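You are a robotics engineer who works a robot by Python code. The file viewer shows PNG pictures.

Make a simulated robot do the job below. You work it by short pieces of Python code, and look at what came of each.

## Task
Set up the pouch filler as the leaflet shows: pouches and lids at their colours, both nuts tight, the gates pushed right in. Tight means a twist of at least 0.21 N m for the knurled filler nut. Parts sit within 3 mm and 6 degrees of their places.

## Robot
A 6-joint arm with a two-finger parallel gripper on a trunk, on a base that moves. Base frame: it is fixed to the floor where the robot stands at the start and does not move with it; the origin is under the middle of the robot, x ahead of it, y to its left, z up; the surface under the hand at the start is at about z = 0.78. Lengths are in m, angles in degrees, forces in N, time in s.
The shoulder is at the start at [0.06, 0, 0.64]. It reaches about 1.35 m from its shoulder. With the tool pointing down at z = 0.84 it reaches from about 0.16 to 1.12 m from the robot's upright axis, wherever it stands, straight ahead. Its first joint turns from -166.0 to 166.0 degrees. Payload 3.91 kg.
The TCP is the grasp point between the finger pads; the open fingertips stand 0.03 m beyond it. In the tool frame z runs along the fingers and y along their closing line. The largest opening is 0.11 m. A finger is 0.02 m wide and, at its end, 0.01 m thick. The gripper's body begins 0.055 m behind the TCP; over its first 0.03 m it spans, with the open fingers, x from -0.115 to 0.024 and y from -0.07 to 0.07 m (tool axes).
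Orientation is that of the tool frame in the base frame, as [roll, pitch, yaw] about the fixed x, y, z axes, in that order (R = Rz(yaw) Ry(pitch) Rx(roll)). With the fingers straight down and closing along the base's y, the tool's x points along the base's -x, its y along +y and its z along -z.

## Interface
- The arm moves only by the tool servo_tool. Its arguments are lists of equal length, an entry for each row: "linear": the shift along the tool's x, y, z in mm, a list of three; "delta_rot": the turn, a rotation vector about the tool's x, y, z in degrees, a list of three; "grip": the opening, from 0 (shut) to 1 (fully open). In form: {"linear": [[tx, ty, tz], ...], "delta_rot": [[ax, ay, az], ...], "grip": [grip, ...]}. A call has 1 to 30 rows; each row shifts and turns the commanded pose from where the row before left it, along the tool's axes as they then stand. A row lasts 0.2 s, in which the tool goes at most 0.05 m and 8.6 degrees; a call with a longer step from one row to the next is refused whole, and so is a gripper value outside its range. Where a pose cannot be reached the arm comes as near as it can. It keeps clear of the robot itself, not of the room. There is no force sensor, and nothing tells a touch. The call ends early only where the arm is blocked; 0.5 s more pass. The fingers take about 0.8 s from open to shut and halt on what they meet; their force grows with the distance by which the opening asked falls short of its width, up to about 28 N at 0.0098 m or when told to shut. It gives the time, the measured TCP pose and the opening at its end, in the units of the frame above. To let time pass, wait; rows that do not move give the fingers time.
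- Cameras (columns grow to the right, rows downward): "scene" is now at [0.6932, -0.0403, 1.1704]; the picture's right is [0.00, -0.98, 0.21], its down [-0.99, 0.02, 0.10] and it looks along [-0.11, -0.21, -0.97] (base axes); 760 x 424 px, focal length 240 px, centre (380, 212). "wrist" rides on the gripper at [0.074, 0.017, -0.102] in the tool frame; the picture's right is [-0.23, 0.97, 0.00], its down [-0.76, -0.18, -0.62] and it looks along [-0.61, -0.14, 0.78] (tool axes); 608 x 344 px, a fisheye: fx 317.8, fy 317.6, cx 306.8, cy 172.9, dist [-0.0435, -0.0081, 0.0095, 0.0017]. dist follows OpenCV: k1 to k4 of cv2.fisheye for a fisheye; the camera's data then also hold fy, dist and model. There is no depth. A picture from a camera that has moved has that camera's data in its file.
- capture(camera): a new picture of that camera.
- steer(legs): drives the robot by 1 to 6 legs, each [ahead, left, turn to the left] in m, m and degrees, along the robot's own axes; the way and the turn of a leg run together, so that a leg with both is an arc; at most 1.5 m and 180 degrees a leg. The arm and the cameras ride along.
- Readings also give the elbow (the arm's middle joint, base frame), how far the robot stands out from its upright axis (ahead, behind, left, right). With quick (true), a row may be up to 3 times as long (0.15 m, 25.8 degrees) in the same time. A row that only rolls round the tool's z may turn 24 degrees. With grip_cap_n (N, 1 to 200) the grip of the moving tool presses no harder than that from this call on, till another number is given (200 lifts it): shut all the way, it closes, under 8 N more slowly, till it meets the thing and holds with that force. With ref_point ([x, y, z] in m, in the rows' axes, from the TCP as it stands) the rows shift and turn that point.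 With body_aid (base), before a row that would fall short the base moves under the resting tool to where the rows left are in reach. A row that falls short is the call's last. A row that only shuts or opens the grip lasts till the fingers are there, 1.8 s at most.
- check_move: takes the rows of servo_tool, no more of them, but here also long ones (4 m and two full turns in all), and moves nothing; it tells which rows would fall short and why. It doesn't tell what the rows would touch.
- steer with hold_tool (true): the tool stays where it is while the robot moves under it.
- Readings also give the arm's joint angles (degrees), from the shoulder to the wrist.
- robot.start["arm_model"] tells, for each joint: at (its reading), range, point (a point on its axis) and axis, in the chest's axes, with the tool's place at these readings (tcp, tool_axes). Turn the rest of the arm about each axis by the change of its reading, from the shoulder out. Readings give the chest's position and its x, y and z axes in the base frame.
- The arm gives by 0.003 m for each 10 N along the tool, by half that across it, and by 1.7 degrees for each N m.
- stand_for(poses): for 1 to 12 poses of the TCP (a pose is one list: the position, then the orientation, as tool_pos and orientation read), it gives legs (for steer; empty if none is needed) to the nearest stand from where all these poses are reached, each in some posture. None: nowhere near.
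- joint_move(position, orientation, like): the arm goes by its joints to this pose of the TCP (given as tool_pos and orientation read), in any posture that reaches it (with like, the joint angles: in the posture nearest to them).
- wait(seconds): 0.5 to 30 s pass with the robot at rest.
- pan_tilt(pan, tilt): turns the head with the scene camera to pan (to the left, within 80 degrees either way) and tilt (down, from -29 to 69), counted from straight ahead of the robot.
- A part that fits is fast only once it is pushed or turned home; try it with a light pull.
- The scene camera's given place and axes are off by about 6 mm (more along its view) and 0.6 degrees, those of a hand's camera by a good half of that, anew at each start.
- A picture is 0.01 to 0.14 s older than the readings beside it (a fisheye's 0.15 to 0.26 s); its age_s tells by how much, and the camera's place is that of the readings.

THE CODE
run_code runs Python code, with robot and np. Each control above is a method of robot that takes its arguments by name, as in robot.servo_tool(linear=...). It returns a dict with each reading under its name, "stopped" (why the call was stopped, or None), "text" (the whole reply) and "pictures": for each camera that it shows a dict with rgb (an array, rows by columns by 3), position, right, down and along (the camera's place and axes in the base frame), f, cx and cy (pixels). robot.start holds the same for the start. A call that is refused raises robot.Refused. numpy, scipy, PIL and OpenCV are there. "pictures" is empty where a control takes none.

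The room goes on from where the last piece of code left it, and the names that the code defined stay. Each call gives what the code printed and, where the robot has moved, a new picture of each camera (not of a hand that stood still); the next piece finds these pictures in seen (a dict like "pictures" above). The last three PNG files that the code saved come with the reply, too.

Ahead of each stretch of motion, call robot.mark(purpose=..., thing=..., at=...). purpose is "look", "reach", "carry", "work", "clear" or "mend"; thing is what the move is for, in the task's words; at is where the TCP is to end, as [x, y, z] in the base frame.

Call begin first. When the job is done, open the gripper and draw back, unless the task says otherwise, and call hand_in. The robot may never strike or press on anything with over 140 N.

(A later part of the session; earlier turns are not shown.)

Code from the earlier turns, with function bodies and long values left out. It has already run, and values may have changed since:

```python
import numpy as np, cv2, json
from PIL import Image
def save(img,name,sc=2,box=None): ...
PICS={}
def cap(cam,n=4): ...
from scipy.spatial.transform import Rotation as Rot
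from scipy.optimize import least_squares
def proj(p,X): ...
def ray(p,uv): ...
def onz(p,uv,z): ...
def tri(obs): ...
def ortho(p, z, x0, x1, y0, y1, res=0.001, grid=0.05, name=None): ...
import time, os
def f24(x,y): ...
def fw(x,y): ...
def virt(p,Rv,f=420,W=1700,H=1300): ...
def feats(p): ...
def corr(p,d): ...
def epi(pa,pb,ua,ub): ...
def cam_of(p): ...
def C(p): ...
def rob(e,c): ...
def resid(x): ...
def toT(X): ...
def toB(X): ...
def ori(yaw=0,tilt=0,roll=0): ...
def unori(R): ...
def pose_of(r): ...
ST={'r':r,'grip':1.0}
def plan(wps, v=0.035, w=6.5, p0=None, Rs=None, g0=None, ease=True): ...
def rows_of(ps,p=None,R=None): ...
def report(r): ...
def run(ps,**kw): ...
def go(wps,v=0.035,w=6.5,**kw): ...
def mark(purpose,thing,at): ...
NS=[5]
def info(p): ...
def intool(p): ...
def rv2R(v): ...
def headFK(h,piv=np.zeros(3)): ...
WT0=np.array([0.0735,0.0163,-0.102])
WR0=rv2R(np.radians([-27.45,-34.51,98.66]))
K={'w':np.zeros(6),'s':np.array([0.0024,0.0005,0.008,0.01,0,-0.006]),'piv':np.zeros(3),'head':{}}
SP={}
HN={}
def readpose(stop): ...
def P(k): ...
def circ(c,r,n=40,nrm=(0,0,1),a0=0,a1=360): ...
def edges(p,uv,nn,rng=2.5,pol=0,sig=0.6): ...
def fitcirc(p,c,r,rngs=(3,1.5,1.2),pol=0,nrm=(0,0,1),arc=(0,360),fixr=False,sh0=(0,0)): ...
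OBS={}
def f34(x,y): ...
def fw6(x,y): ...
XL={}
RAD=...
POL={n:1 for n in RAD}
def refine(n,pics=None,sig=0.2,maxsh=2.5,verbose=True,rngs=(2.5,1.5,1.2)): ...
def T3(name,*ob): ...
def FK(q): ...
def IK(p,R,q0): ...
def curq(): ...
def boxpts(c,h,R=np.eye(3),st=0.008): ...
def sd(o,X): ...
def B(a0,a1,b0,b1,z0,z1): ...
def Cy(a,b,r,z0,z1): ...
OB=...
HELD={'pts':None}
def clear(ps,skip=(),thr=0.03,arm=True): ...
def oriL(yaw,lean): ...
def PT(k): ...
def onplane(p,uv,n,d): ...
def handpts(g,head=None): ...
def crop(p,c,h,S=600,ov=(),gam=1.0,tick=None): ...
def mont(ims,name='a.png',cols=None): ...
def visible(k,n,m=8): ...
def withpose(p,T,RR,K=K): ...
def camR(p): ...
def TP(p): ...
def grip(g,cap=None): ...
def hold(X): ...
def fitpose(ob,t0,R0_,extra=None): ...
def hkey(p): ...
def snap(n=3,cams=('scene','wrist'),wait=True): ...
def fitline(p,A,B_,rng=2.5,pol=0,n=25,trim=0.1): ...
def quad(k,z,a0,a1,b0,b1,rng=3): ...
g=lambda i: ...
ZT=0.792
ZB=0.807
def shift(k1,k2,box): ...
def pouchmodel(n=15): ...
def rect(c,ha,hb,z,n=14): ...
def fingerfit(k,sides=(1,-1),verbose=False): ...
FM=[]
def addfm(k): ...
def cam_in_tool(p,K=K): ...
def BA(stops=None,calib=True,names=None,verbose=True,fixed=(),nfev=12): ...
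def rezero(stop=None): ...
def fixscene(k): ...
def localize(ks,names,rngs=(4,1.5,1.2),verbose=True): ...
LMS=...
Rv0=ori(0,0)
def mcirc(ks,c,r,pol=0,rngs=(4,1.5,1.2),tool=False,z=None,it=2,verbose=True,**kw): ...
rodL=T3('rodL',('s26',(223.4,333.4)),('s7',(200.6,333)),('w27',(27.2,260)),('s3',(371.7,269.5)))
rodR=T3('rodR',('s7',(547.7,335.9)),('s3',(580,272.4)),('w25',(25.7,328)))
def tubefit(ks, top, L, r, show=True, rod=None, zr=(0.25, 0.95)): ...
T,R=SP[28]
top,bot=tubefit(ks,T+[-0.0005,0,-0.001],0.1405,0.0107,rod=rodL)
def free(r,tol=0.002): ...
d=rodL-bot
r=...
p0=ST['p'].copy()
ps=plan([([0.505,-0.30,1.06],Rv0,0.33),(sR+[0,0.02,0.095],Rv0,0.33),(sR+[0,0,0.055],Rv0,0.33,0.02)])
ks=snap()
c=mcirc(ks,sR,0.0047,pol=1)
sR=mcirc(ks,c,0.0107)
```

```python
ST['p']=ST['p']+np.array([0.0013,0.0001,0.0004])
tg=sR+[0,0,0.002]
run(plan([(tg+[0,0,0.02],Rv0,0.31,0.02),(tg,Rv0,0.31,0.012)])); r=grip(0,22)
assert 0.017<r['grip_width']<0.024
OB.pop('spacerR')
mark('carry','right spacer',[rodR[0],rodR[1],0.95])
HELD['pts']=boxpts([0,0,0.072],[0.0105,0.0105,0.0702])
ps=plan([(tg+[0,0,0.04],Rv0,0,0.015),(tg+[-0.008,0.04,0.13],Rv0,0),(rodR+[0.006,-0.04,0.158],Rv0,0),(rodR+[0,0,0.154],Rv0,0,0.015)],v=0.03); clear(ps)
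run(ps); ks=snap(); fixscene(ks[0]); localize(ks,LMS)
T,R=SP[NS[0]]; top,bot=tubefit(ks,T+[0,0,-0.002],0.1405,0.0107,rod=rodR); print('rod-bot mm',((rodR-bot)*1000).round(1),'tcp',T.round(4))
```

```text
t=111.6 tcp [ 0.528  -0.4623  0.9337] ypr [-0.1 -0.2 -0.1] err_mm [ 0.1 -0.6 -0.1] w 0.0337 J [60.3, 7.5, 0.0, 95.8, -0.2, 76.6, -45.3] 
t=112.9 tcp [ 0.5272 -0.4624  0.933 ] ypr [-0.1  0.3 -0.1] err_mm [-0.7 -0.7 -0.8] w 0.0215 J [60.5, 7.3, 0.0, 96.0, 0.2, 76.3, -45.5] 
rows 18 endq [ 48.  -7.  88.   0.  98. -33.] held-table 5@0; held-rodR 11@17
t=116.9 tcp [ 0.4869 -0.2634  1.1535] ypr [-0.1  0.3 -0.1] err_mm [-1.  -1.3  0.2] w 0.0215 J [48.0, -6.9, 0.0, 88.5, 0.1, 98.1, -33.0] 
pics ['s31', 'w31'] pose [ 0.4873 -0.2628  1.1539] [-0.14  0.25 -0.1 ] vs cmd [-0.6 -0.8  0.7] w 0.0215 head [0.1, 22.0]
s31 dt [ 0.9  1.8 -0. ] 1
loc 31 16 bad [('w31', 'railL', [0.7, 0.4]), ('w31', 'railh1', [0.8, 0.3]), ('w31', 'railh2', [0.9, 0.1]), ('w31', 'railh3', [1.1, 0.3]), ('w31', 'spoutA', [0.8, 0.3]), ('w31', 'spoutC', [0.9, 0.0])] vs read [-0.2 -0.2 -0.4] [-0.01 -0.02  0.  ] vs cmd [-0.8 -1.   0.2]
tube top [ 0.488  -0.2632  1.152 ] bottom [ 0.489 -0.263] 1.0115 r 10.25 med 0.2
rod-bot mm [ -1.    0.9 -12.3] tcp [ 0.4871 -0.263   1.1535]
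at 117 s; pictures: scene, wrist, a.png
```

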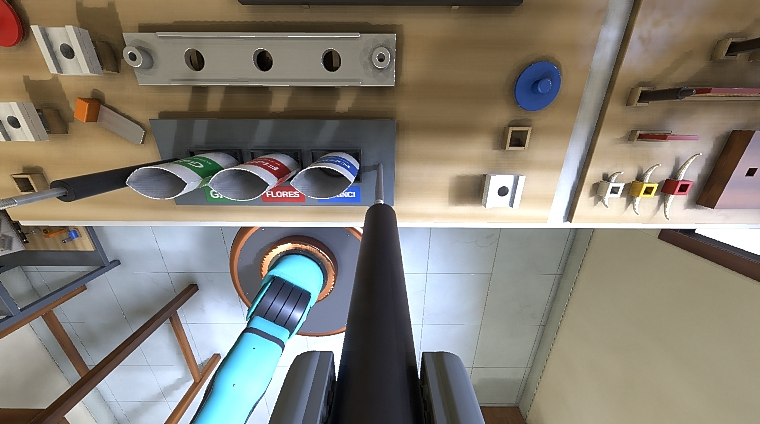

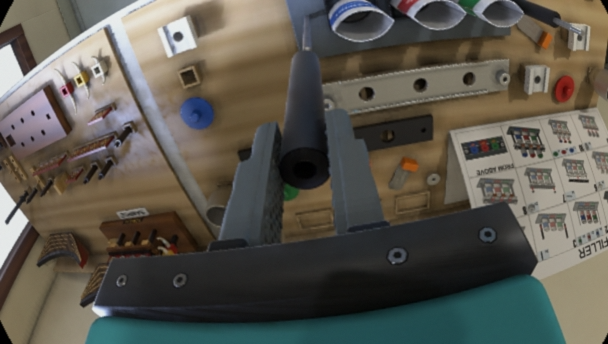

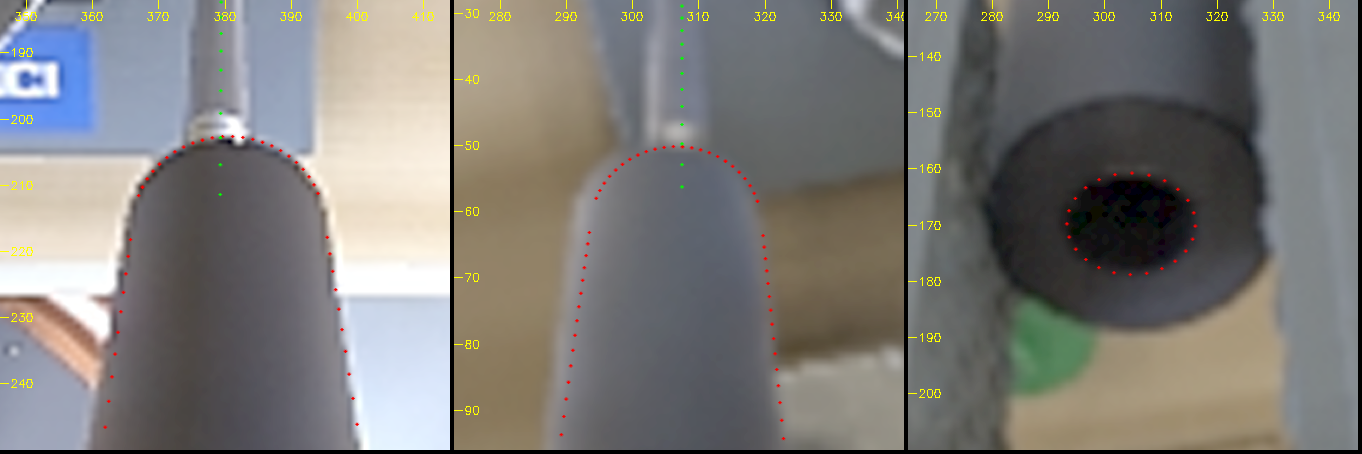

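```python
PICS['s31']['dt']=np.array([0.0008,0.0004,-0.0003]); PICS['s28']['dt']=np.array([0.0008,0.0004,-0.0003]); localize(ks,LMS)
p0=ST['p'].copy(); d=np.array([-0.001,0.0009])
r=run(plan([(p0+[d[0],d[1],-0.006],None,0,0.003),(p0+[d[0],d[1],-0.018],None,0,0.004)],ease=False))
assert free(r)
zend=p0[2]-(bot[2]-ZB)+0.0005
r=run(plan([([p0[0]-0.0003,p0[1]+0.001,zend+0.012],None,0,0.022),([p0[0]-0.0003,p0[1]+0.001,zend],None,0,0.006)]))
assert free(r,0.003)
HELD['pts']=None; OB['spR']=Cy(rodR[0],rodR[1],0.011,ZT,0.948)
p0=ST['p'].copy(); mark('clear','right spacer',p0+[0,0,0.1]); grip(0.31)
go([(p0+[0,0,0.10],None,0.31)],v=0.03); ks=snap(n=2)
mont([crop('s22',(380,135),(260,55),1700,gam=0.9),crop('s25',(500,135),(260,55),1700),crop('s15',(250,175),(260,55),1700),crop('s22',(560,50),(200,42),1700,gam=0.5)],'a.png',1)
```

```text
loc 31 16 bad [] vs read [-0.2  0.5 -0.5] [ 0.02 -0.01  0.01] vs cmd [-0.8 -0.3  0.1]
t=119.0 tcp [ 0.4862 -0.2611  1.1364] ypr [-0.1  0.3 -0. ] err_mm [-0.7  0.1  1.1] w 0.0215 J [47.8, -7.4, 0.0, 90.8, 0.1, 96.3, -32.8] 
t=121.7 tcp [ 0.4876 -0.2629  0.9496] ypr [-0.1  0.3 -0.1] err_mm [-0.  -1.8  0.4] w 0.0215 J [47.8, -7.9, 0.0, 110.8, 0.1, 76.7, -32.8] 
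t=122.4 tcp [ 0.4878 -0.2624  0.9492] ypr [-0.1  0.2 -0. ] err_mm [ 0.1 -1.4 -0. ] w 0.0344 J [47.8, -7.8, 0.0, 110.8, 0.1, 76.7, -32.8] 
t=123.9 tcp [ 0.4885 -0.2609  1.05  ] ypr [-0.1  0.3 -0. ] err_mm [0.9 0.2 0.8] w 0.0344 J [47.8, -8.4, 0.0, 100.8, 0.1, 87.3, -32.8] 
pics ['s32', 'w32'] pose [ 0.4886 -0.2606  1.0502] [-0.13  0.16 -0.05] vs cmd [1.  0.4 1. ] w 0.0344 head [0.1, 22.0]
at 124 s; pictures: scene, wrist, a.png
```

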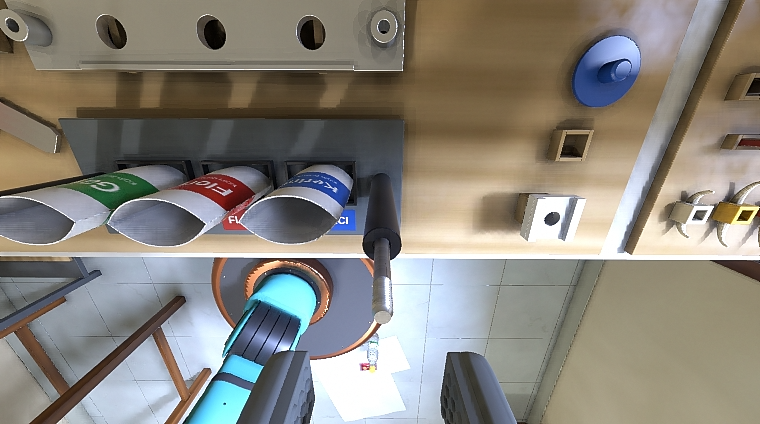

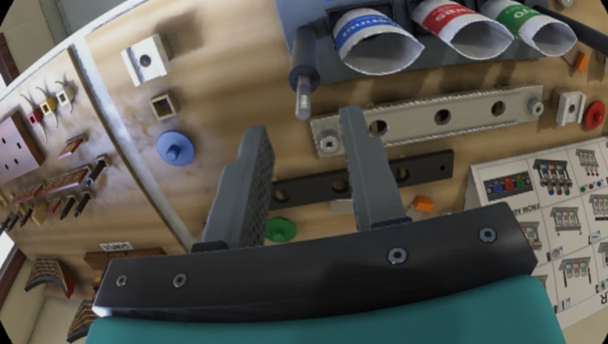

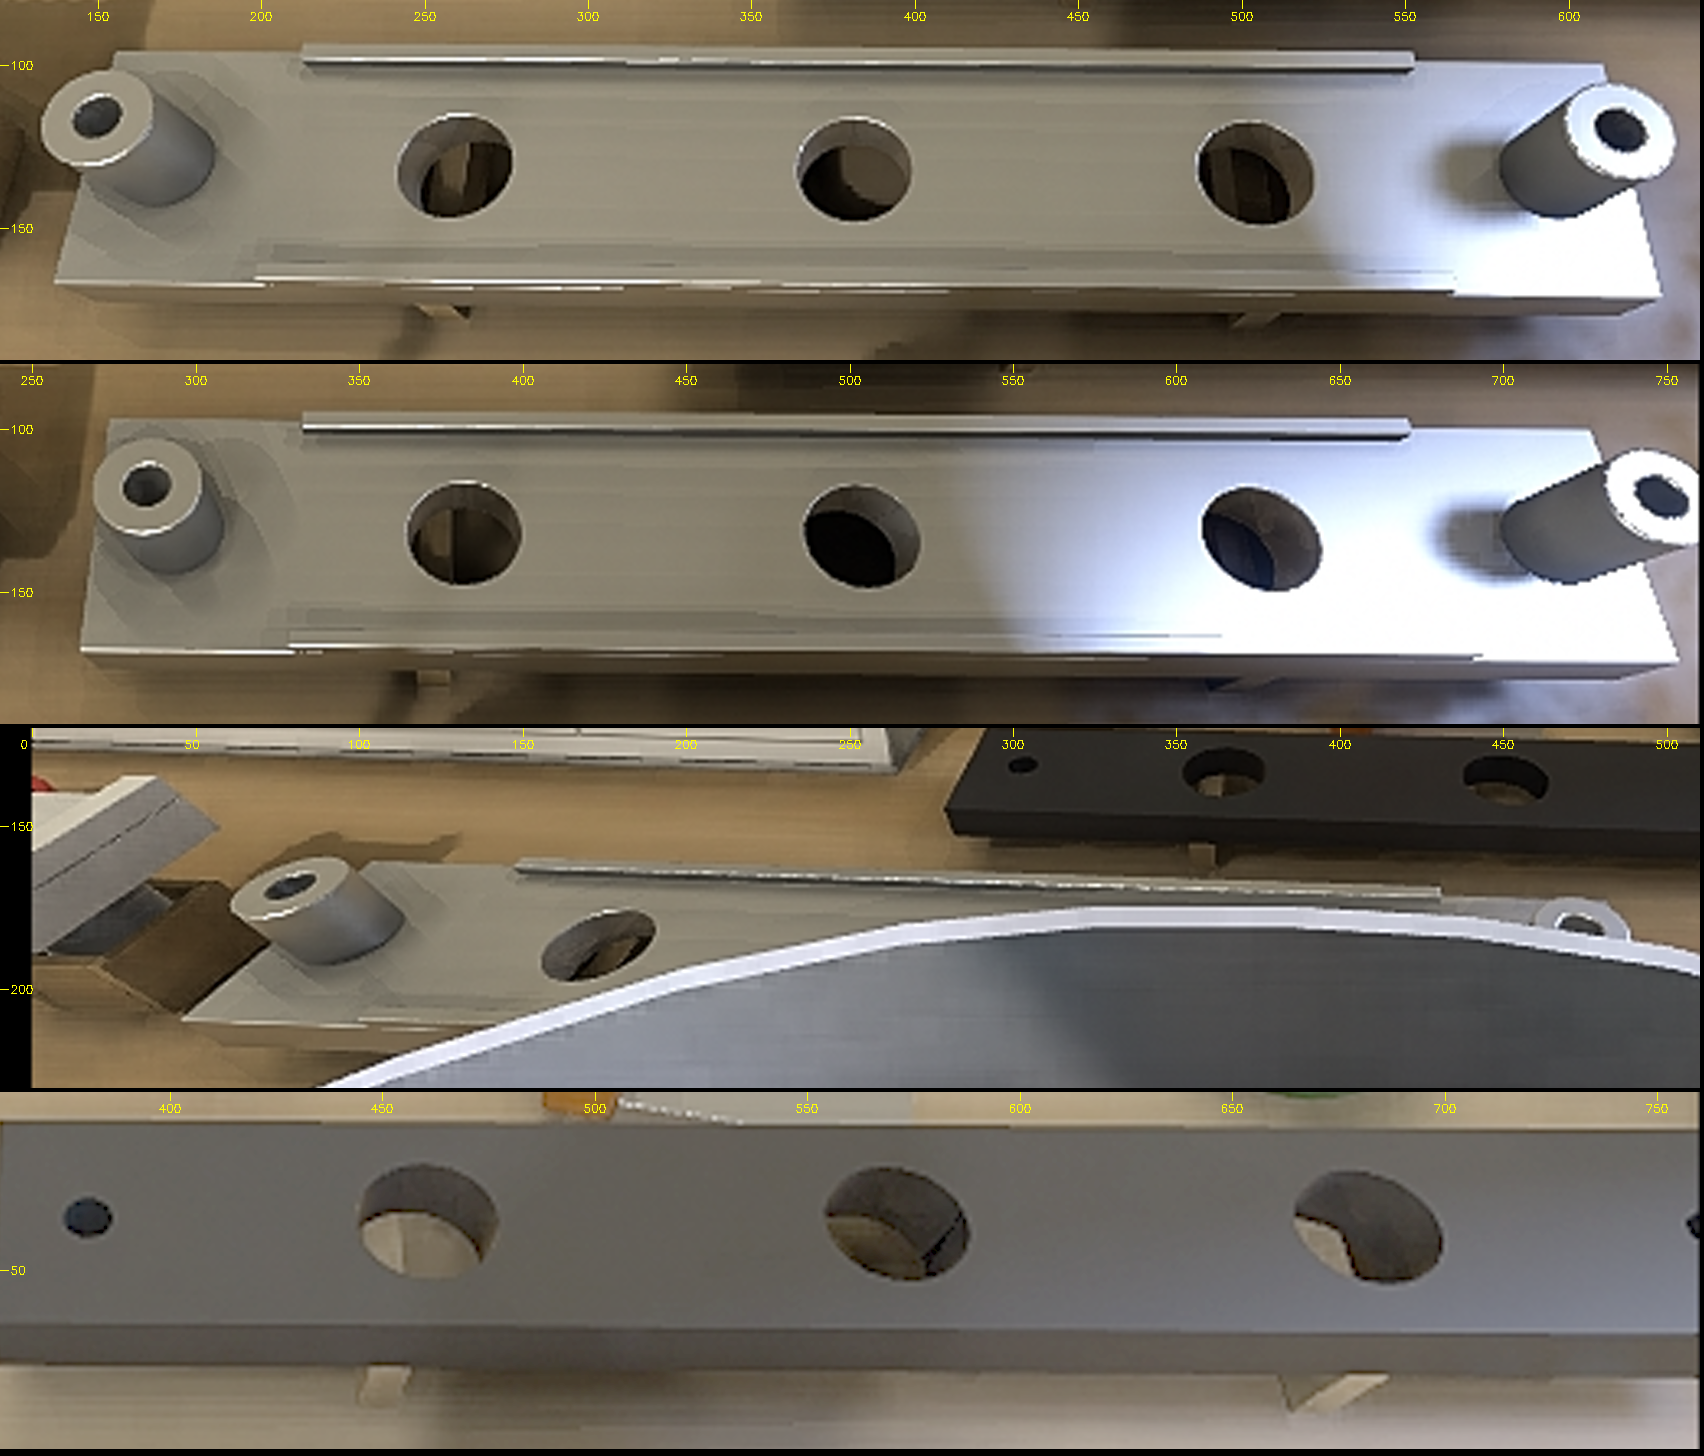

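```python
fixscene('s32'); localize(['s32','w32'],LMS)
XL['rodR']=mcirc(['s32','w32'],rodR,0.0029,rngs=(3,1.5,1.2)); XL['rodL']=rodL.copy(); RAD['rodL']=RAD['rodR']=0.0029; POL['rodL']=POL['rodR']=0
OBS['rodR']={'s7':(np.array((547.7,335.9)),0.5),'s3':(np.array((580,272.4)),0.6)}; refine('rodR',['s32','w32'],rngs=(1.5,1.2))
OBS['rodL']={'s26':(np.array([223.46,333.26]),0.3),'s7':(np.array((200.6,333)),0.5),'w27':(np.array((27.2,260)),0.5),'s3':(np.array((371.7,269.5)),0.6)}
for n in ('leafbr','basebr','redlid'): OBS.pop(n,None)
t0=time.time(); E,byp=BA(); print(time.time()-t0)
for n in ['rodL','rodR']+LMS: print(n,XL[n].round(4),end='; ')
print()
T3('rail top fl',('s22',(136.5,166.3)),('s25',(264.5,167.3))); T3('rail top fr',('s22',(628.5,171)),('s25',(753.7,171.3)))
for z in (0.802,0.8035,0.805): print(z,'rail bottom fr',onz(P('s22'),np.array([616.5,176.3]),z).round(4))
print('rail bl',onz(P('s22'),np.array([155.7,96]),0.8115).round(4),'ridge',onz(P('s22'),np.array([212.7,93.3]),0.815).round(4),T3('ridge end',('s22',(552.7,96.3)),('s25',(671,97.3)),('s15',(431,169))))
for z in (0.801,0.803): print('plate front top/bottom',onz(P('s22'),np.array([500,67.5]),0.8115).round(4),onz(P('s22'),np.array([500,79.5]),z).round(4),onz(P('s22'),np.array([500,16.3]),0.8115).round(4))
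```

```text
s32 dt [1.1 0.5 0.2] 2
loc 32 14 bad [] vs read [-1.   0.1 -0.4] [0.02 0.02 0.  ] vs cmd [-0.   0.5  0.6]
[ 0.4877 -0.262   0.9995] [[0.0, 0.0], [0.0, -0.0]] [('s32', np.float64(3.01), 0.12), ('w32', np.float64(3.75), 0.24)]
rodR s32 -0.0,-0.0 r3.0 e0.12 | w32 0.1,0.0 r3.7 e0.18
cost 51.2 w [ 1.76 -3.45 -2.42] [ 0.15 -0.01  0.03] s [ 0.84 -0.85 16.79] [ 0.65 -0.04 -0.34] piv [-0.1  0.9  0.2] f [ 9.5  0.9 29.7] in [-0.25  0.1   0.1   0.34  0.05 -0.06] dt {'A': [0.9, 0.4, -0.0], 'B1': [-1.4, -0.1, -0.2], 'B2': [-1.4, -0.4, -0.6], 'C': [0.5, 0.5, -0.7]}
{'s28': 0.05, 's30': 0.18, 's31': 0.08, 's32': 0.07, 'w28': 0.08, 'w30': 0.17, 'w31': 0.16, 'w32': 0.08}
stop 31 vs read [ 0.1  0.3 -0.3] [ 0.02 -0.01 -0.01] vs cmd [-0.5 -0.5  0.3] [-0.08 -0.26 -0.15]
stop 32 vs read [-0.7 -0.2 -0.1] [ 0.02  0.01 -0.01] vs cmd [0.3 0.2 0.9] [-0.02 -0.15 -0.14]
2.0914289951324463
rodL [0.4886 0.0419 0.9999]; rodR [ 0.488  -0.2623  0.9996]; railL [0.6241 0.0401 0.8282]; railR [ 0.6237 -0.264   0.8282]; railh1 [ 0.624  -0.0239  0.8119]; railh2 [ 0.624  -0.112   0.8119]; railh3 [ 0.6239 -0.2     0.812 ]; plateL [ 0.7084 -0.1107  0.8122]; plateR [ 0.7081 -0.4147  0.812 ]; plateh1 [ 0.7084 -0.1746  0.8122]; plateh2 [ 0.7083 -0.2626  0.8121]; plateh3 [ 0.7082 -0.3506  0.812 ]; spoutA [0.6287 0.1134 0.832 ]; spoutB [0.5488 0.2216 0.8319]; spoutC [ 0.4564 -0.4421  0.8321]; nut [0.4635 0.1049 0.807 ]; nut2 [ 0.8302 -0.0888  0.8072]; 
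rail top fl [0.5957 0.0577 0.8119] 0.1
rail top fr [ 0.5952 -0.2818  0.812 ] 0.1
0.802 rail bottom fr [ 0.5954 -0.2832  0.802 ]
0.8035 rail bottom fr [ 0.5948 -0.2816  0.8035]
0.805 rail bottom fr [ 0.5942 -0.28    0.805 ]
ridge end [ 0.6523 -0.2373  0.8147] 0.1
rail bl [0.6529 0.058  0.8115] ridge [0.6527 0.0126 0.815 ] [ 0.65232287 -0.23727453  0.81468929]
plate front top/bottom [ 0.6808 -0.2034  0.8115] [ 0.6794 -0.2083  0.801 ] [ 0.7317 -0.2089  0.8115]
plate front top/bottom [ 0.6808 -0.2034  0.8115] [ 0.6775 -0.2072  0.803 ] [ 0.7317 -0.2089  0.8115]
at 124 s; pictures: none, as the robot has not moved
```

```python
def fingerfit(k,sides=(1,-1),verbose=False,held=False):
    p=PT(k); hx,dl,zf=K['f']; w=PICS[k]['w']; out={}
    img=cv2.GaussianBlur(p['rgb'].astype(np.float32),(0,0),0.7); gx=cv2.Sobel(img,cv2.CV_32F,1,0); gy=cv2.Sobel(img,cv2.CV_32F,0,1)
    for sy in sides:
        y=sy*(w/2+dl); c1=np.array([-hx,y,zf]); c2=np.array([hx,y,zf])
        segs=[(c1,c1+[0,sy*0.005,0]),(c1,c1-[0,0,0.012])] if held else [(c1,c1+[0,sy*0.005,0]),(c1,c2),(c2,c2-[0,0,0.005])]; U=[];N=[]
        for A,B_ in segs:
            t=np.linspace(0.15,0.85,14)[:,None]; uv=proj(p,A+(B_-A)*t); d=uv[-1]-uv[0]; U.append(uv); N.append(np.tile(np.array([d[1],-d[0]])/np.linalg.norm(d),(14,1)))
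        U=np.vstack(U);N=np.vstack(N); best=(0,None)
        for du in np.arange(-6,6.1,1):
            for dv in np.arange(-8,8.1,1):
                q=np.round(U+[du,dv]).astype(int); q[:,1]=np.clip(q[:,1],0,423)
                sc=np.minimum(np.linalg.norm(gx[q[:,1],q[:,0]]*N[:,:1]+gy[q[:,1],q[:,0]]*N[:,1:],axis=1),150).sum()
                if sc>best[0]: best=(sc,np.array([du,dv]))
        sh=best[1].astype(float)
        for rng in (1.5,1.0):
            off,st=edges(p,U+sh,N,rng); w0=(st>1.5)*1.; ww=w0
            for it in range(5):
                x=np.linalg.lstsq(N*ww[:,None],off*ww,rcond=None)[0]; e=off-N@x; ww=w0/np.sqrt(1+(e/0.4)**2)
            sh+=x
        ref=c1 if held else (c1+c2)/2
        out[sy]=(proj(p,ref)+sh,ref,sh,np.median(abs(e)))
    if verbose: print(k,{s_:(o[2].round(1).tolist(),round(o[3],2)) for s_,o in out.items()})
    return out
def fixscene(k,held=False):
    p=PICS[k]; p['dt']=np.zeros(3); ff=fingerfit(k,held=held); ob=[o for o in ff.values() if o[3]<0.35]
    if len(ob)<2: print(k,'finger fit poor',[(o[2].round(1),round(o[3],2)) for o in ff.values()]); p['dt']=LASTDT[0].copy(); return
    def f(x):
        p['dt']=x; return np.concatenate([(proj(PT(k),o[1])-o[0])/0.4 for o in ob]+[(x-[0,0,-0.0003])/[0.0015,0.001,0.0001]])
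    so=least_squares(f,np.zeros(3),x_scale=0.001); p['dt']=so.x; LASTDT[0]=so.x.copy(); print(k,'dt',(so.x*1000).round(1))
LASTDT=[np.array([0.0008,0.0004,-0.0003])]
for k in ['s28','s31','s22']: fixscene(k,True)
fixscene('s32'); fixscene('s32',True)
rc=(XL['railL']+XL['railR'])/2; R90=ori(90.07,0)
tg=np.array([rc[0],rc[1],0.8255])
mark('reach','silver rail',tg)
ps=plan([([0.60,-0.15,1.04],ori(55,0),0.6),(tg+[0,0,0.13],R90,0.66),(tg+[0,0,0.045],R90,0.66,0.025)]); clear(ps+plan([(tg,R90,0.66)],p0=ps[-1][0],Rs=R90,g0=0.66))
```

```text
s28 dt [ 0.8  0.5 -0.3]
s31 finger fit poor [(array([ 0.2, -2.5]), np.float64(0.04)), (array([ 3.1, -2.7]), np.float64(0.38))]
s22 dt [ 1.5  0.5 -0.2]
s32 dt [ 0.6  0.4 -0.3]
s32 dt [1.1 0.5 0. ]
rows 21 endq [  28.    2.  114.    0.   64. -103.] fing-table 3@20; fing-rail 5@20; fing-plate 15@20; fing-rodR 19@1; fing-base 25@20
at 124 s; pictures: none, as the robot has not moved
```

```python
run(ps); ks=snap(); fixscene(ks[0]); localize(ks,LMS+['rodL','rodR']); print(unori(SP[NS[0]][1]))
```

```text
t=128.7 tcp [ 0.6232 -0.1115  0.8719] ypr [90. -0.  0.] err_mm [-0.7  0.4  1.4] w 0.0726 J [27.6, 0.4, 0.0, 110.7, 0.0, 68.9, -102.7] 
pics ['s33', 'w33'] pose [ 0.6237 -0.1123  0.872 ] [9.003e+01 1.000e-02 1.000e-01] vs cmd [-0.2 -0.4  1.5] w 0.0726 head [0.1, 22.0]
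s33 dt [-1.8  0.2 -0.3]
loc 33 7 bad [('s33', 'plateL', [-1.3, 0.2])] vs read [-0.1  0.2 -0.3] [-0.    0.02  0.01] vs cmd [-0.3 -0.2  1.2]
[9.00441395e+01 6.50210944e-03 1.20396408e-01]
at 129 s; pictures: scene, wrist
```

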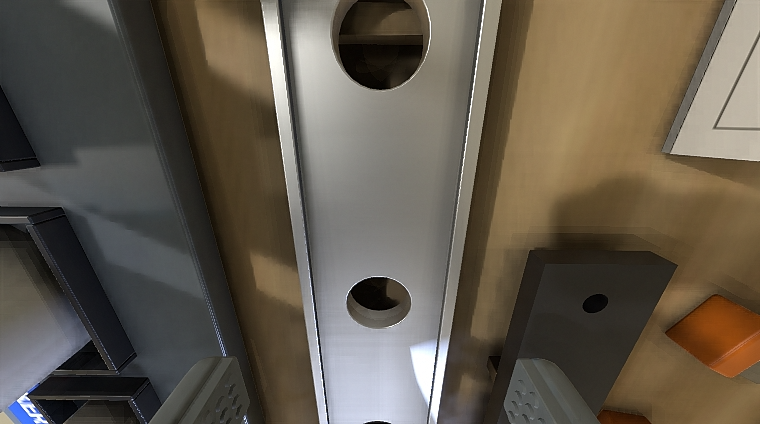

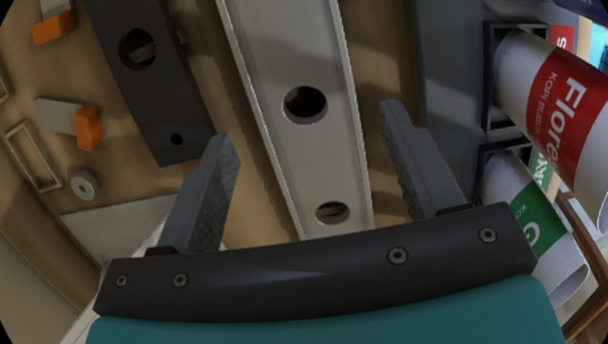

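```python
for k in ['s7','s8','s12','s19','s20','s22','s24','s25','s26','s27','s28','s30','s32','s33']:
    p=PICS[k]; sv=(p.get('grp'),p.get('dt')); p.pop('grp',None)
    fixscene(k,held=k in('s22','s25','s28')); print('    ',unori(p['tool'][1]).round(),'J7?',p['tool'][0].round(2))
    if sv[0]: p['grp']=sv[0]
```

```text
s7 dt [ 0.9  0.4 -0.1]
     [ 0. -0. -0.] J7? [ 0.6  -0.11  1.14]
s8 finger fit poor [(array([2.6, 1.1]), np.float64(0.36)), (array([-1.6,  2.5]), np.float64(0.12))]
     [ 90. -10.   0.] J7? [ 0.88 -0.33  0.98]
s12 dt [-1.3 -0.3 -0.5]
     [105. -29.  -6.] J7? [ 0.55 -0.14  0.88]
s19 dt [ 0.8  0.5 -0.6]
     [ 2. 52. -0.] J7? [ 0.46 -0.2   0.96]
s20 dt [ 0.8  0.5 -0.5]
     [ 3. 35. -0.] J7? [ 0.86 -0.23  0.94]
s22 dt [ 1.5  0.5 -0.2]
     [ 0. 35.  0.] J7? [ 0.48 -0.11  0.91]
s24 finger fit poor [(array([ 2.9, -4.3]), np.float64(0.16)), (array([ 0.4, -5. ]), np.float64(0.35))]
     [ 0. 35.  0.] J7? [ 0.87 -0.13  0.94]
s25 dt [ 1.1  0.7 -0.4]
     [ 0. 35.  0.] J7? [ 0.48 -0.02  0.92]
s26 dt [ 0.7  0.4 -0.5]
     [ 0. 25. -0.] J7? [ 0.47 -0.02  1.05]
s27 dt [ 0.5  0.5 -0.3]
     [-0. -0. -0.] J7? [0.46 0.29 0.99]
s28 dt [ 0.8  0.5 -0.3]
     [-0. -0. -0.] J7? [0.49 0.04 1.15]
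s30 dt [ 0.7  0.4 -0.3]
     [-0. -0. -0.] J7? [ 0.53 -0.46  0.99]
s32 dt [ 0.6  0.4 -0.3]
     [-0.  0. -0.] J7? [ 0.49 -0.26  1.05]
s33 dt [-1.8  0.2 -0.3]
     [90. -0.  0.] J7? [ 0.62 -0.11  0.87]
at 129 s; pictures: none, as the robot has not moved
```

```python
def cam_in_tool(p,K=K):
    if cam_of(p)=='wrist': t,R=WT0,WR0; d=K['w']
    else:
        hk=hkey(p); HN.setdefault(hk,np.array(p['head'],float))
        t,R=headFK(HN[hk]+K['head'].get(hk,np.zeros(2)),K['piv']); d=K['s']; t=t+K['dt']['W']@p['tool'][1]
    return t+R@d[:3],R@rv2R(d[3:])
K['dt']={'W':np.array([-0.001,0.0013,0])}; K['piv']=K['piv']+[-0.0003,-0.0009,-0.0003]
for k,p in PICS.items():
    if k[0]=='s': p['grp']='W'; p.pop('dt',None)
FM[:]=[f for f in FM if f[0]!='s8']
for k in ['s26','s27','s30','s32','s33']: addfm(k)
refine('plateL',['s33'])
E,byp=BA(); print({k:round(float(np.sqrt((e**2).mean())),2) for k,e in E.items()})
for k in ['s7','s12','s19','s20','s27','s32','s33']: fingerfit(k,verbose=True)
def fixscene(k,held=False): pass
_snap=snap
def snap(*a,**kw):
    ks=_snap(*a,**kw)
    for k in ks:
        if k[0]=='s': PICS[k]['grp']='W'
    return ks
for n in ['rodL','rodR','railL','railR']: print(n,XL[n].round(4),end='; ')
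```

```text
plateL s33 1.3,0.4 r4.8 e0.07
cost 50.9 w [ 1.75 -3.31 -2.29] [0.2  0.02 0.05] s [ 1.05 -0.85 16.95] [ 0.64 -0.03 -0.35] piv [-0.1  0.2  0.1] f [ 9.5  0.8 29.7] in [-0.2   0.1   0.07  0.47 -0.05 -0.07] dt {'W': [-1.1, 1.3, -0.1]}
{'s30': 0.05, 's31': 0.05, 's32': 0.07, 's33': 0.07, 'w30': 0.15, 'w31': 0.14, 'w32': 0.08, 'w33': 0.08}
stop 32 vs read [-0.8 -0.1 -0.1] [ 0.01  0.02 -0.  ] vs cmd [0.2 0.3 0.9] [-0.03 -0.14 -0.13]
stop 33 vs read [-0.   0.2 -0.4] [-0.    0.01  0.01] vs cmd [-0.2 -0.1  1.2] [ 0.01  0.11 -0.03]
{'s0': 0.07, 's10': 0.11, 's11': 0.1, 's12': 0.09, 's15': 0.06, 's19': 0.08, 's2': 0.07, 's22': 0.05, 's24': 0.03, 's25': 0.07, 's26': 0.05, 's27': 0.06, 's28': 0.04, 's3': 0.19, 's30': 0.05, 's31': 0.05, 's32': 0.07, 's33': 0.07, 's4': 0.04, 's5': 0.05, 's6': 0.11, 's7': 0.1, 's8': 0.04, 's9': 0.05, 'w1': 0.13, 'w11': 0.12, 'w12': 0.1, 'w22': 0.15, 'w25': 0.12, 'w27': 0.12, 'w28': 0.07, 'w30': 0.15, 'w31': 0.14, 'w32': 0.08, 'w33': 0.08, 'w6': 0.14, 'w7': 0.12, 'w8': 0.48}
s7 {1: ([-0.0, -0.1], np.float64(0.08)), -1: ([0.1, -0.2], np.float64(0.1))}
s12 {1: ([-0.2, 0.0], np.float64(0.08)), -1: ([0.1, -0.2], np.float64(0.13))}
s19 {1: ([0.2, -0.1], np.float64(0.2)), -1: ([0.0, 0.1], np.float64(0.16))}
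s20 {1: ([-0.0, 0.1], np.float64(0.06)), -1: ([0.0, -0.0], np.float64(0.07))}
s27 {1: ([0.4, 0.3], np.float64(0.09)), -1: ([-0.3, 0.1], np.float64(0.12))}
s32 {1: ([-0.1, 0.1], np.float64(0.1)), -1: ([0.1, 0.1], np.float64(0.08))}
s33 {1: ([0.6, -0.5], np.float64(0.16)), -1: ([-0.5, -0.1], np.float64(0.21))}
rodL [0.4886 0.0419 0.9999]; rodR [ 0.4879 -0.2622  0.9996]; railL [0.624  0.0402 0.8282]; railR [ 0.6238 -0.2639  0.8282];
at 129 s; pictures: none, as the robot has not moved
```

```python
rodL=XL['rodL'].copy(); rodR=XL['rodR'].copy(); rodC=(rodL+rodR)/2; rodyaw=-np.degrees(np.arctan2(rodL[0]-rodR[0],rodL[1]-rodR[1])); print(rodC,rodyaw)
rc=(XL['railL']+XL['railR'])/2; R90=ori(89.96,0,-0.05)
tg=np.array([rc[0],rc[1],0.8252])
run(plan([(tg+[0,0,0.015],R90,0.62,0.02),(tg,R90,0.62,0.008)])); r=grip(0,200)
assert 0.052<r['grip_width']<0.06
for n in ('rail','bossL','bossR'): OB.pop(n)
RAILM={n:XL[n].copy() for n in ['railL','railR','railh1','railh2','railh3']}
LMS=[n for n in LMS if not n.startswith('rail')]
mark('carry','silver rail',[rodC[0],rodC[1],0.969])
HELD['pts']=boxpts([0,0,0.016],[0.17,0.0285,0.006]); Rr=ori(90+rodyaw,0,-0.05)
ps=plan([(tg+[0,0,0.03],R90,0,0.012),(tg+[-0.02,0,0.15],R90,0),([0.55,rodC[1],1.045],Rr,0),([rodC[0],rodC[1],1.042],Rr,0,0.02),([rodC[0],rodC[1],1.0265],Rr,0,0.008)],v=0.03); clear(ps)
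run(ps); ks=snap(); localize(ks,LMS)
```

```text
[ 0.48826648 -0.11017723  0.99976986] -0.11993284475245133
t=130.7 tcp [ 0.624  -0.1135  0.8255] ypr [90.1  0.  -0.3] err_mm [ 0.1 -1.6  0.3] w 0.0677 J [27.7, 1.8, 0.0, 114.2, 0.1, 63.6, -103.0] 
t=131.6 tcp [ 0.6239 -0.113   0.8253] ypr [90.1  0.1 -0.3] err_mm [ 0.  -1.1  0.1] w 0.0577 J [27.7, 1.8, 0.0, 114.2, 0.2, 63.7, -102.9] 
rows 18 endq [  31.  -14.  108.    0.   86. -106.] held-rodL 5@17; held-rodR 5@17; fing-table 9@0; held-table 17@0; held-spoutA 27@0
t=135.8 tcp [ 0.489  -0.1121  1.0258] ypr [90.1  0.1 -0.2] err_mm [ 0.7 -2.  -0.7] w 0.0577 J [31.3, -14.4, 0.0, 108.5, 0.1, 85.7, -106.5] 
pics ['s34', 'w34'] pose [ 0.4883 -0.1113  1.0263] [90.06  0.1  -0.16] vs cmd [ 0.1 -1.1 -0.2] w 0.0577 head [0.1, 22.0]
loc 34 4 bad [] vs read [0.3 0.6 0.1] [ 0.02 -0.    0.02] vs cmd [ 0.4 -0.4 -0.1]
at 136 s; pictures: scene, wrist
```

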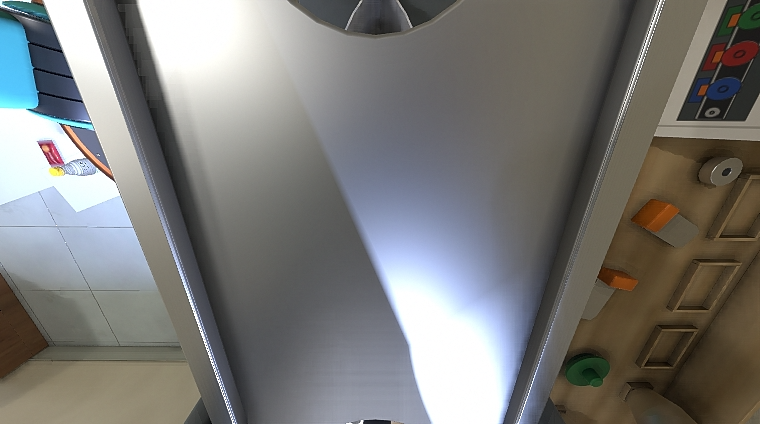

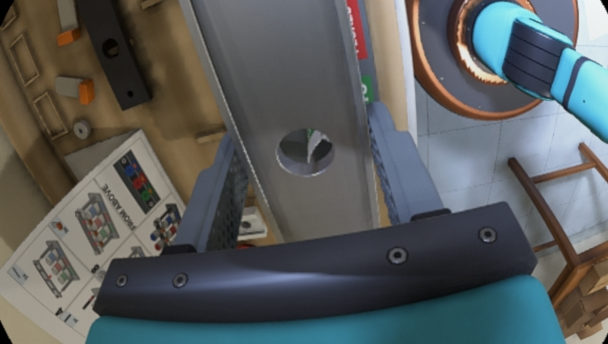

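```python
def seg(A,B_,n=30):
    X=np.linspace(A,B_,n); t=np.array(B_,float)-A; return X,np.tile(t/np.linalg.norm(t),(n,1))
def arc(c,r,a0=0,a1=360,n=40):
    t=np.radians(np.linspace(a0,a1,n,endpoint=False)); return np.array(c)+r*np.stack([np.cos(t),np.sin(t),0*t],-1),np.stack([-np.sin(t),np.cos(t),0*t],-1)
def modelfit(curves,t0,Rm,rngs=(6,3,1.5,1.2),prior=(0.003,0.003,0.003,0.02,0.02,0.02),G=None,verbose=True):
    G=G or P; x=np.zeros(6); t0=np.array(t0,float); cams={k:G(k) for k,_ in curves}
    for rng in rngs:
        ms=[]; R=rv2R(x[3:])@Rm; t=t0+x[:3]
        for k,(X,Tn) in curves:
            p=cams[k]; uv=proj(p,t+X@R.T); ut=proj(p,t+(X+Tn*1e-4)@R.T)-uv; nn=np.stack([ut[:,1],-ut[:,0]],-1); nn/=np.linalg.norm(nn,axis=1,keepdims=True)+1e-12
            off,st=edges(p,uv,nn,rng); ok=st>2; ms.append((p,X[ok],(uv+off[:,None]*nn)[ok],nn[ok]))
        def f(x,raw=False):
            R=rv2R(x[3:])@Rm; e=[np.sum((proj(p,t0+x[:3]+X@R.T)-m)*nn,1) for p,X,m,nn in ms]
            return e if raw else np.concatenate([rob(q,max(0.4,rng/4))/0.7 for q in e]+[x/np.array(prior)])
        x=least_squares(f,x,x_scale=0.001).x
    if verbose: print('fit dx',(x[:3]*1000).round(2),np.degrees(x[3:]).round(2),[(k,len(e),round(float(np.median(e)),1),round(float(np.median(abs(e))),2)) for (k,_),e in zip(curves,f(x,True)) if len(e)])
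    return t0+x[:3],rv2R(x[3:])@Rm
def ovl(curves,k,t,R): return t+np.vstack([c[0] for kk,c in curves if kk==k])@R.T
def railcurves(s_,w_,hw=0.0286):
    return [(s_,seg([sx*hw,0.075,0.003],[sx*hw,0.02,0.003])) for sx in(1,-1)]+[(s_,arc([0,0.088,0],0.0123,215,325,24)),(w_,arc([0,0,0],0.0123))]+[(w_,seg([hw,-0.06,0.003],[hw,-0.015,0.003])),(w_,seg([-hw,-0.05,0.003],[-hw,-0.015,0.003]))]
T,R=SP[34]; cv=railcurves(*ks)
t,Rm=modelfit(cv,T+[0,0.0008,-0.0134],Rot.from_euler('z',unori(R)[0]-90-0.1,degrees=True).as_matrix())
for nm,y,rod in (('L',0.1521,rodL),('R',-0.1521,rodR)): print(nm,((rod-(t+Rm@[0,y,-0.008]))*1000).round(1))
Image.fromarray(np.hstack([crop(ks[0],(380,212),(380,212),1100,[ovl(cv,ks[0],t,Rm)]),crop(ks[1],(300,106),(110,106),637,[ovl(cv,ks[1],t,Rm)])[:614]])).save('a.png')
```

```text
fit dx [-0.06 -0.33 -0.01] [-0.04 -0.08 -0.02] [('s34', 30, -0.0, 0.15), ('s34', 30, -0.0, 0.18), ('s34', 16, -0.0, 0.19), ('w34', 36, 0.2, 0.26), ('w34', 30, 0.2, 0.27), ('w34', 25, -0.6, 0.77)]
L [-0.1 -0.  -5. ]
R [-0.6  0.  -5.5]
at 136 s; pictures: a.png
```

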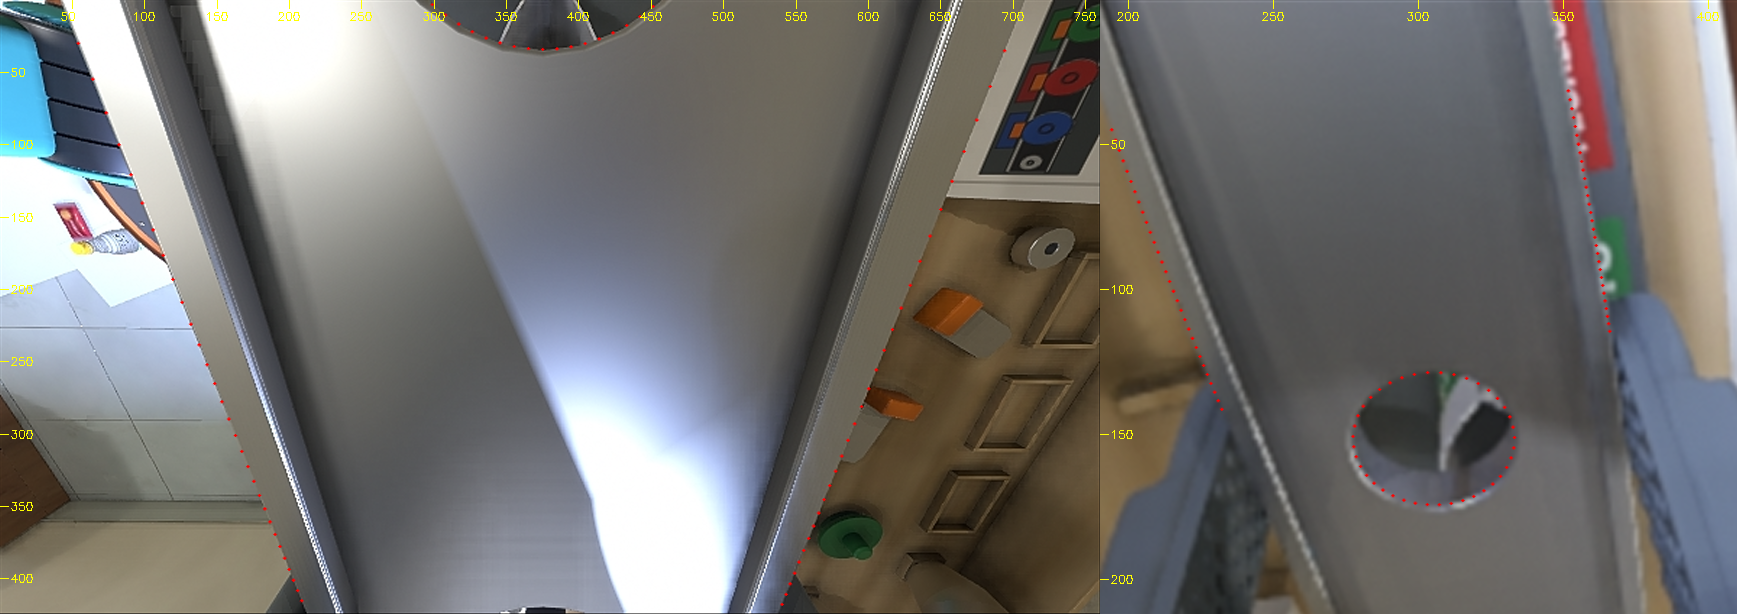

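```python
p0=ST['p'].copy(); Rr2=Rot.from_euler('z',-0.09,degrees=True).as_matrix()@ST['R']
r=run(plan([(p0+[-0.0004,0,-0.003],Rr2,0,0.003),(p0+[-0.0004,0,-0.011],Rr2,0,0.003)],ease=False))
if free(r):
    r=run(plan([(p0+[-0.0004,0,-0.050],Rr2,0,0.01),(p0+[-0.0004,0,-0.0572],Rr2,0,0.004)]))
ks=snap(n=1)
```

```text
t=137.5 tcp [ 0.4879 -0.1113  1.0177] ypr [90.1  0.1 -0.2] err_mm [ 0.1 -1.1  2.2] w 0.0577 J [31.4, -14.5, 0.0, 109.5, 0.1, 84.8, -106.6] 
pics ['s35', 'w35'] pose [ 0.4875 -0.1118  1.0177] [90.06  0.11 -0.19] vs cmd [-0.3 -1.6  2.2] w 0.0577 head [0.1, 22.0]
at 138 s; pictures: scene, wrist
```

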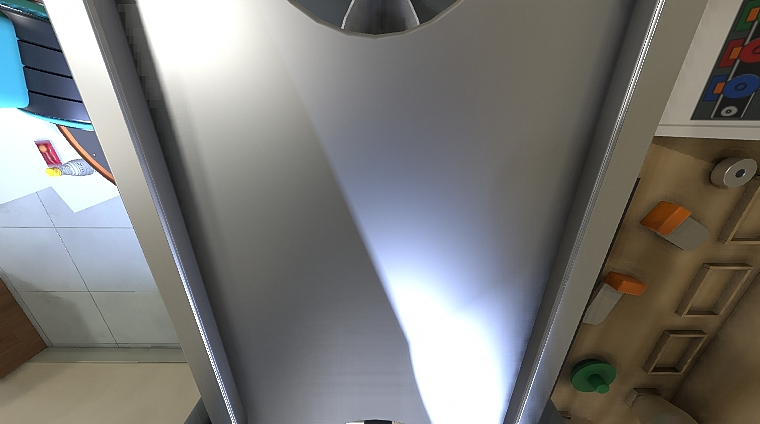

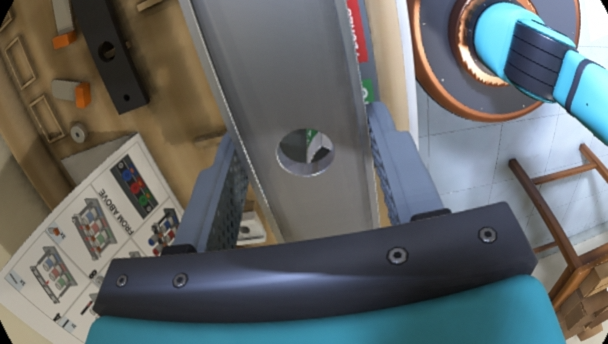

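```python
r=run(plan([(p0+[-0.0004,0.0005,-0.018],Rr2,0,0.003)],ease=False))
if free(r,0.003):
    r=run(plan([(p0+[-0.0004,0.0005,-0.050],Rr2,0,0.01),(p0+[-0.0004,0.0005,-0.058],Rr2,0,0.004)]))
ks=snap(n=1)
```

```text
t=139.0 tcp [ 0.4878 -0.1102  1.0107] ypr [90.1  0.1 -0.2] err_mm [-0.  -0.5  2.2] w 0.0577 J [31.3, -14.5, 0.0, 110.2, 0.1, 84.0, -106.5] 
t=140.9 tcp [ 0.4895 -0.11    0.9935] ypr [90.  -0.1 -0.8] err_mm [ 1.6 -0.4 25. ] w 0.0582 J [31.3, -14.5, 0.0, 112.0, 0.1, 81.7, -106.4] STOP: stopped in row 7: the arm was blocked; the commanded pose is now the measured one
clock: 140.9
tool_pos: [0.4447, -0.2322, 0.9935]
orientation: [-179.2, -0.1, -104.9]
grip_width: 0.0582
joint angles: [31.3, -14.5, 0.0, 112.0, 0.1, 81.7, -106.4]
elbow: [-0.0316, 0.0543, 1.221]
joints allow a turn about the tool's z of: [270.0, -60.0]
robot x, y, heading: [0.0004, 0.0038, -0.0]
stands out: [0.505, 0.305, 0.305, 0.326]
chest position: [0.0595, 0.0003, 0.6401]
chest axes: [[1.0, 0.0001, -0.0016], [-0.0001, 1.0, 0.0004], [0.0016, -0.0004, 1.0]]
head pan, tilt: [0.1, 22.0]
stopped in row 7: the arm was blocked; the commanded pose is now the measured one
Traceback (most recent call last):
  File "code74", line 4, in <module>
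    r=run(plan([(p0+[-0.0004,0.0005,-0.050],Rr2,0,0.01),(p0+[-0.0004,0.0005,-0.058],Rr2,0,0.004)]))
  File "code11", line 51, in run
    report(r); print(r['text']); ST['p'],ST['R']=pose_of(r); raise RuntimeError('stopped')
                                                             ^^^^^^^^^^^^^^^^^^^^^^^^^^^^^
RuntimeError: stopped
at 141 s; pictures: scene, wrist
```

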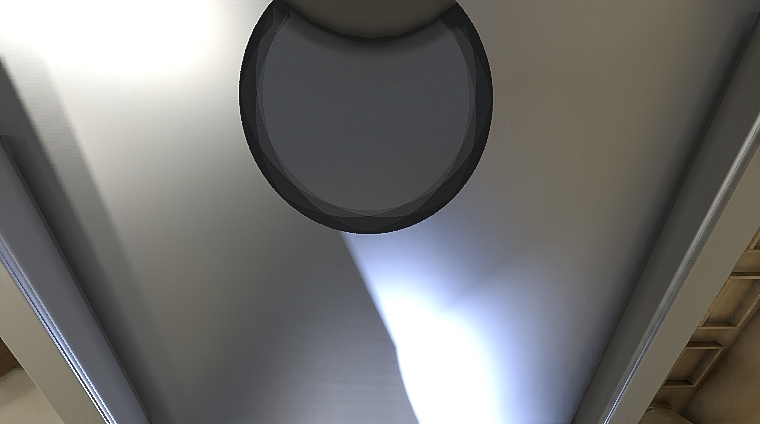

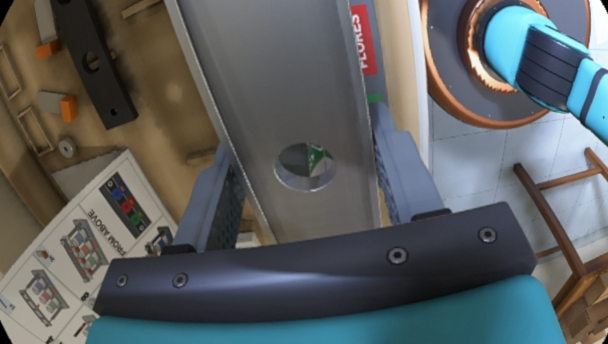

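```python
ST['r']=robot.wait(seconds=0.5); ST['p'],ST['R']=pose_of(ST['r']); ks=snap(wait=False); localize(ks,LMS)
T,R=SP[NS[0]]; s_,w_=ks
cv=[(w_,arc([0,0,0],0.0125)),(w_,seg([0.0286,-0.06,0.003],[0.0286,-0.015,0.003])),(w_,seg([-0.0286,-0.05,0.003],[-0.0286,-0.015,0.003]))]+[(s_,seg([sx*0.0286,0.05,0.003],[sx*0.0286,0.025,0.003])) for sx in(1,-1)]
# coarse from picked points: right outer edge in the head picture, hole centre in wrist
def f(x):
    Rm=rv2R(x[3:]); t=T+x[:3]; e=[proj(P(w_),t)-[305.5,166.5]]
    for uv,sx in (((760,226),1),((642,423),1),((0,290),-1),((78,423),-1)):
        q=onplane(P(s_),uv,Rm[:,2],Rm[:,2]@t+0.003); e.append([((q-t)@Rm[:,0]-sx*0.0286)*5000])
    return np.concatenate(e+[[x[1]/0.002,x[4]/0.01]])
so=least_squares(f,[0,0,-0.007,0.05,0,0],x_scale=0.001); print(so.fun.round(1),so.x[:3]*1000,np.degrees(so.x[3:]))
t,Rm=modelfit(cv,T+so.x[:3],rv2R(so.x[3:]),rngs=(3,1.5,1.2))
print(t.round(4),np.degrees(Rot.from_matrix(Rm).as_rotvec()))
for nm,y,rod in (('L',0.1521,rodL),('R',-0.1521,rodR)): print(nm,'underside',(t+Rm@[0,y,-0.008]).round(4),((rod-(t+Rm@[0,y,-0.008]))*1000).round(1))
Image.fromarray(np.hstack([crop(ks[0],(380,212),(380,212),1100,[ovl(cv,ks[0],t,Rm)]),crop(ks[1],(300,106),(110,106),637,[ovl(cv,ks[1],t,Rm)])[:614]])).save('a.png')
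```

```text
pics ['s36', 'w36'] pose [ 0.4887 -0.1114  0.9939] [89.97 -0.1  -0.79] vs cmd [-0.8 -1.   0.4] w 0.0582 head [0.1, 22.0]
loc 36 3 bad [] vs read [0.1 0.5 0.6] [ 0.02 -0.03  0.03] vs cmd [-0.7 -0.6  1.1]
[ 0.6 -0.   0.3 -0.4  0.4 -0.5 -0.5  0.7] [-0.87730816 -0.93706428 -1.23489836] [-2.10436614  0.41511966 -0.9819311 ]
fit dx [ 0.3  -0.19  0.59] [-0.86  0.53 -0.37] [('w36', 36, 0.0, 0.32), ('w36', 30, 0.0, 0.09), ('w36', 18, 0.0, 0.29), ('s36', 8, 0.0, 0.33)]
[ 0.4882 -0.112   0.9939] [-2.96738018  0.94887726 -1.34407042]
L underside [0.4916 0.0394 0.978 ] [-3.   2.5 21.9]
R underside [ 0.4846 -0.2643  0.9938] [3.3 2.1 5.8]
at 141 s; pictures: scene, wrist, a.png
```

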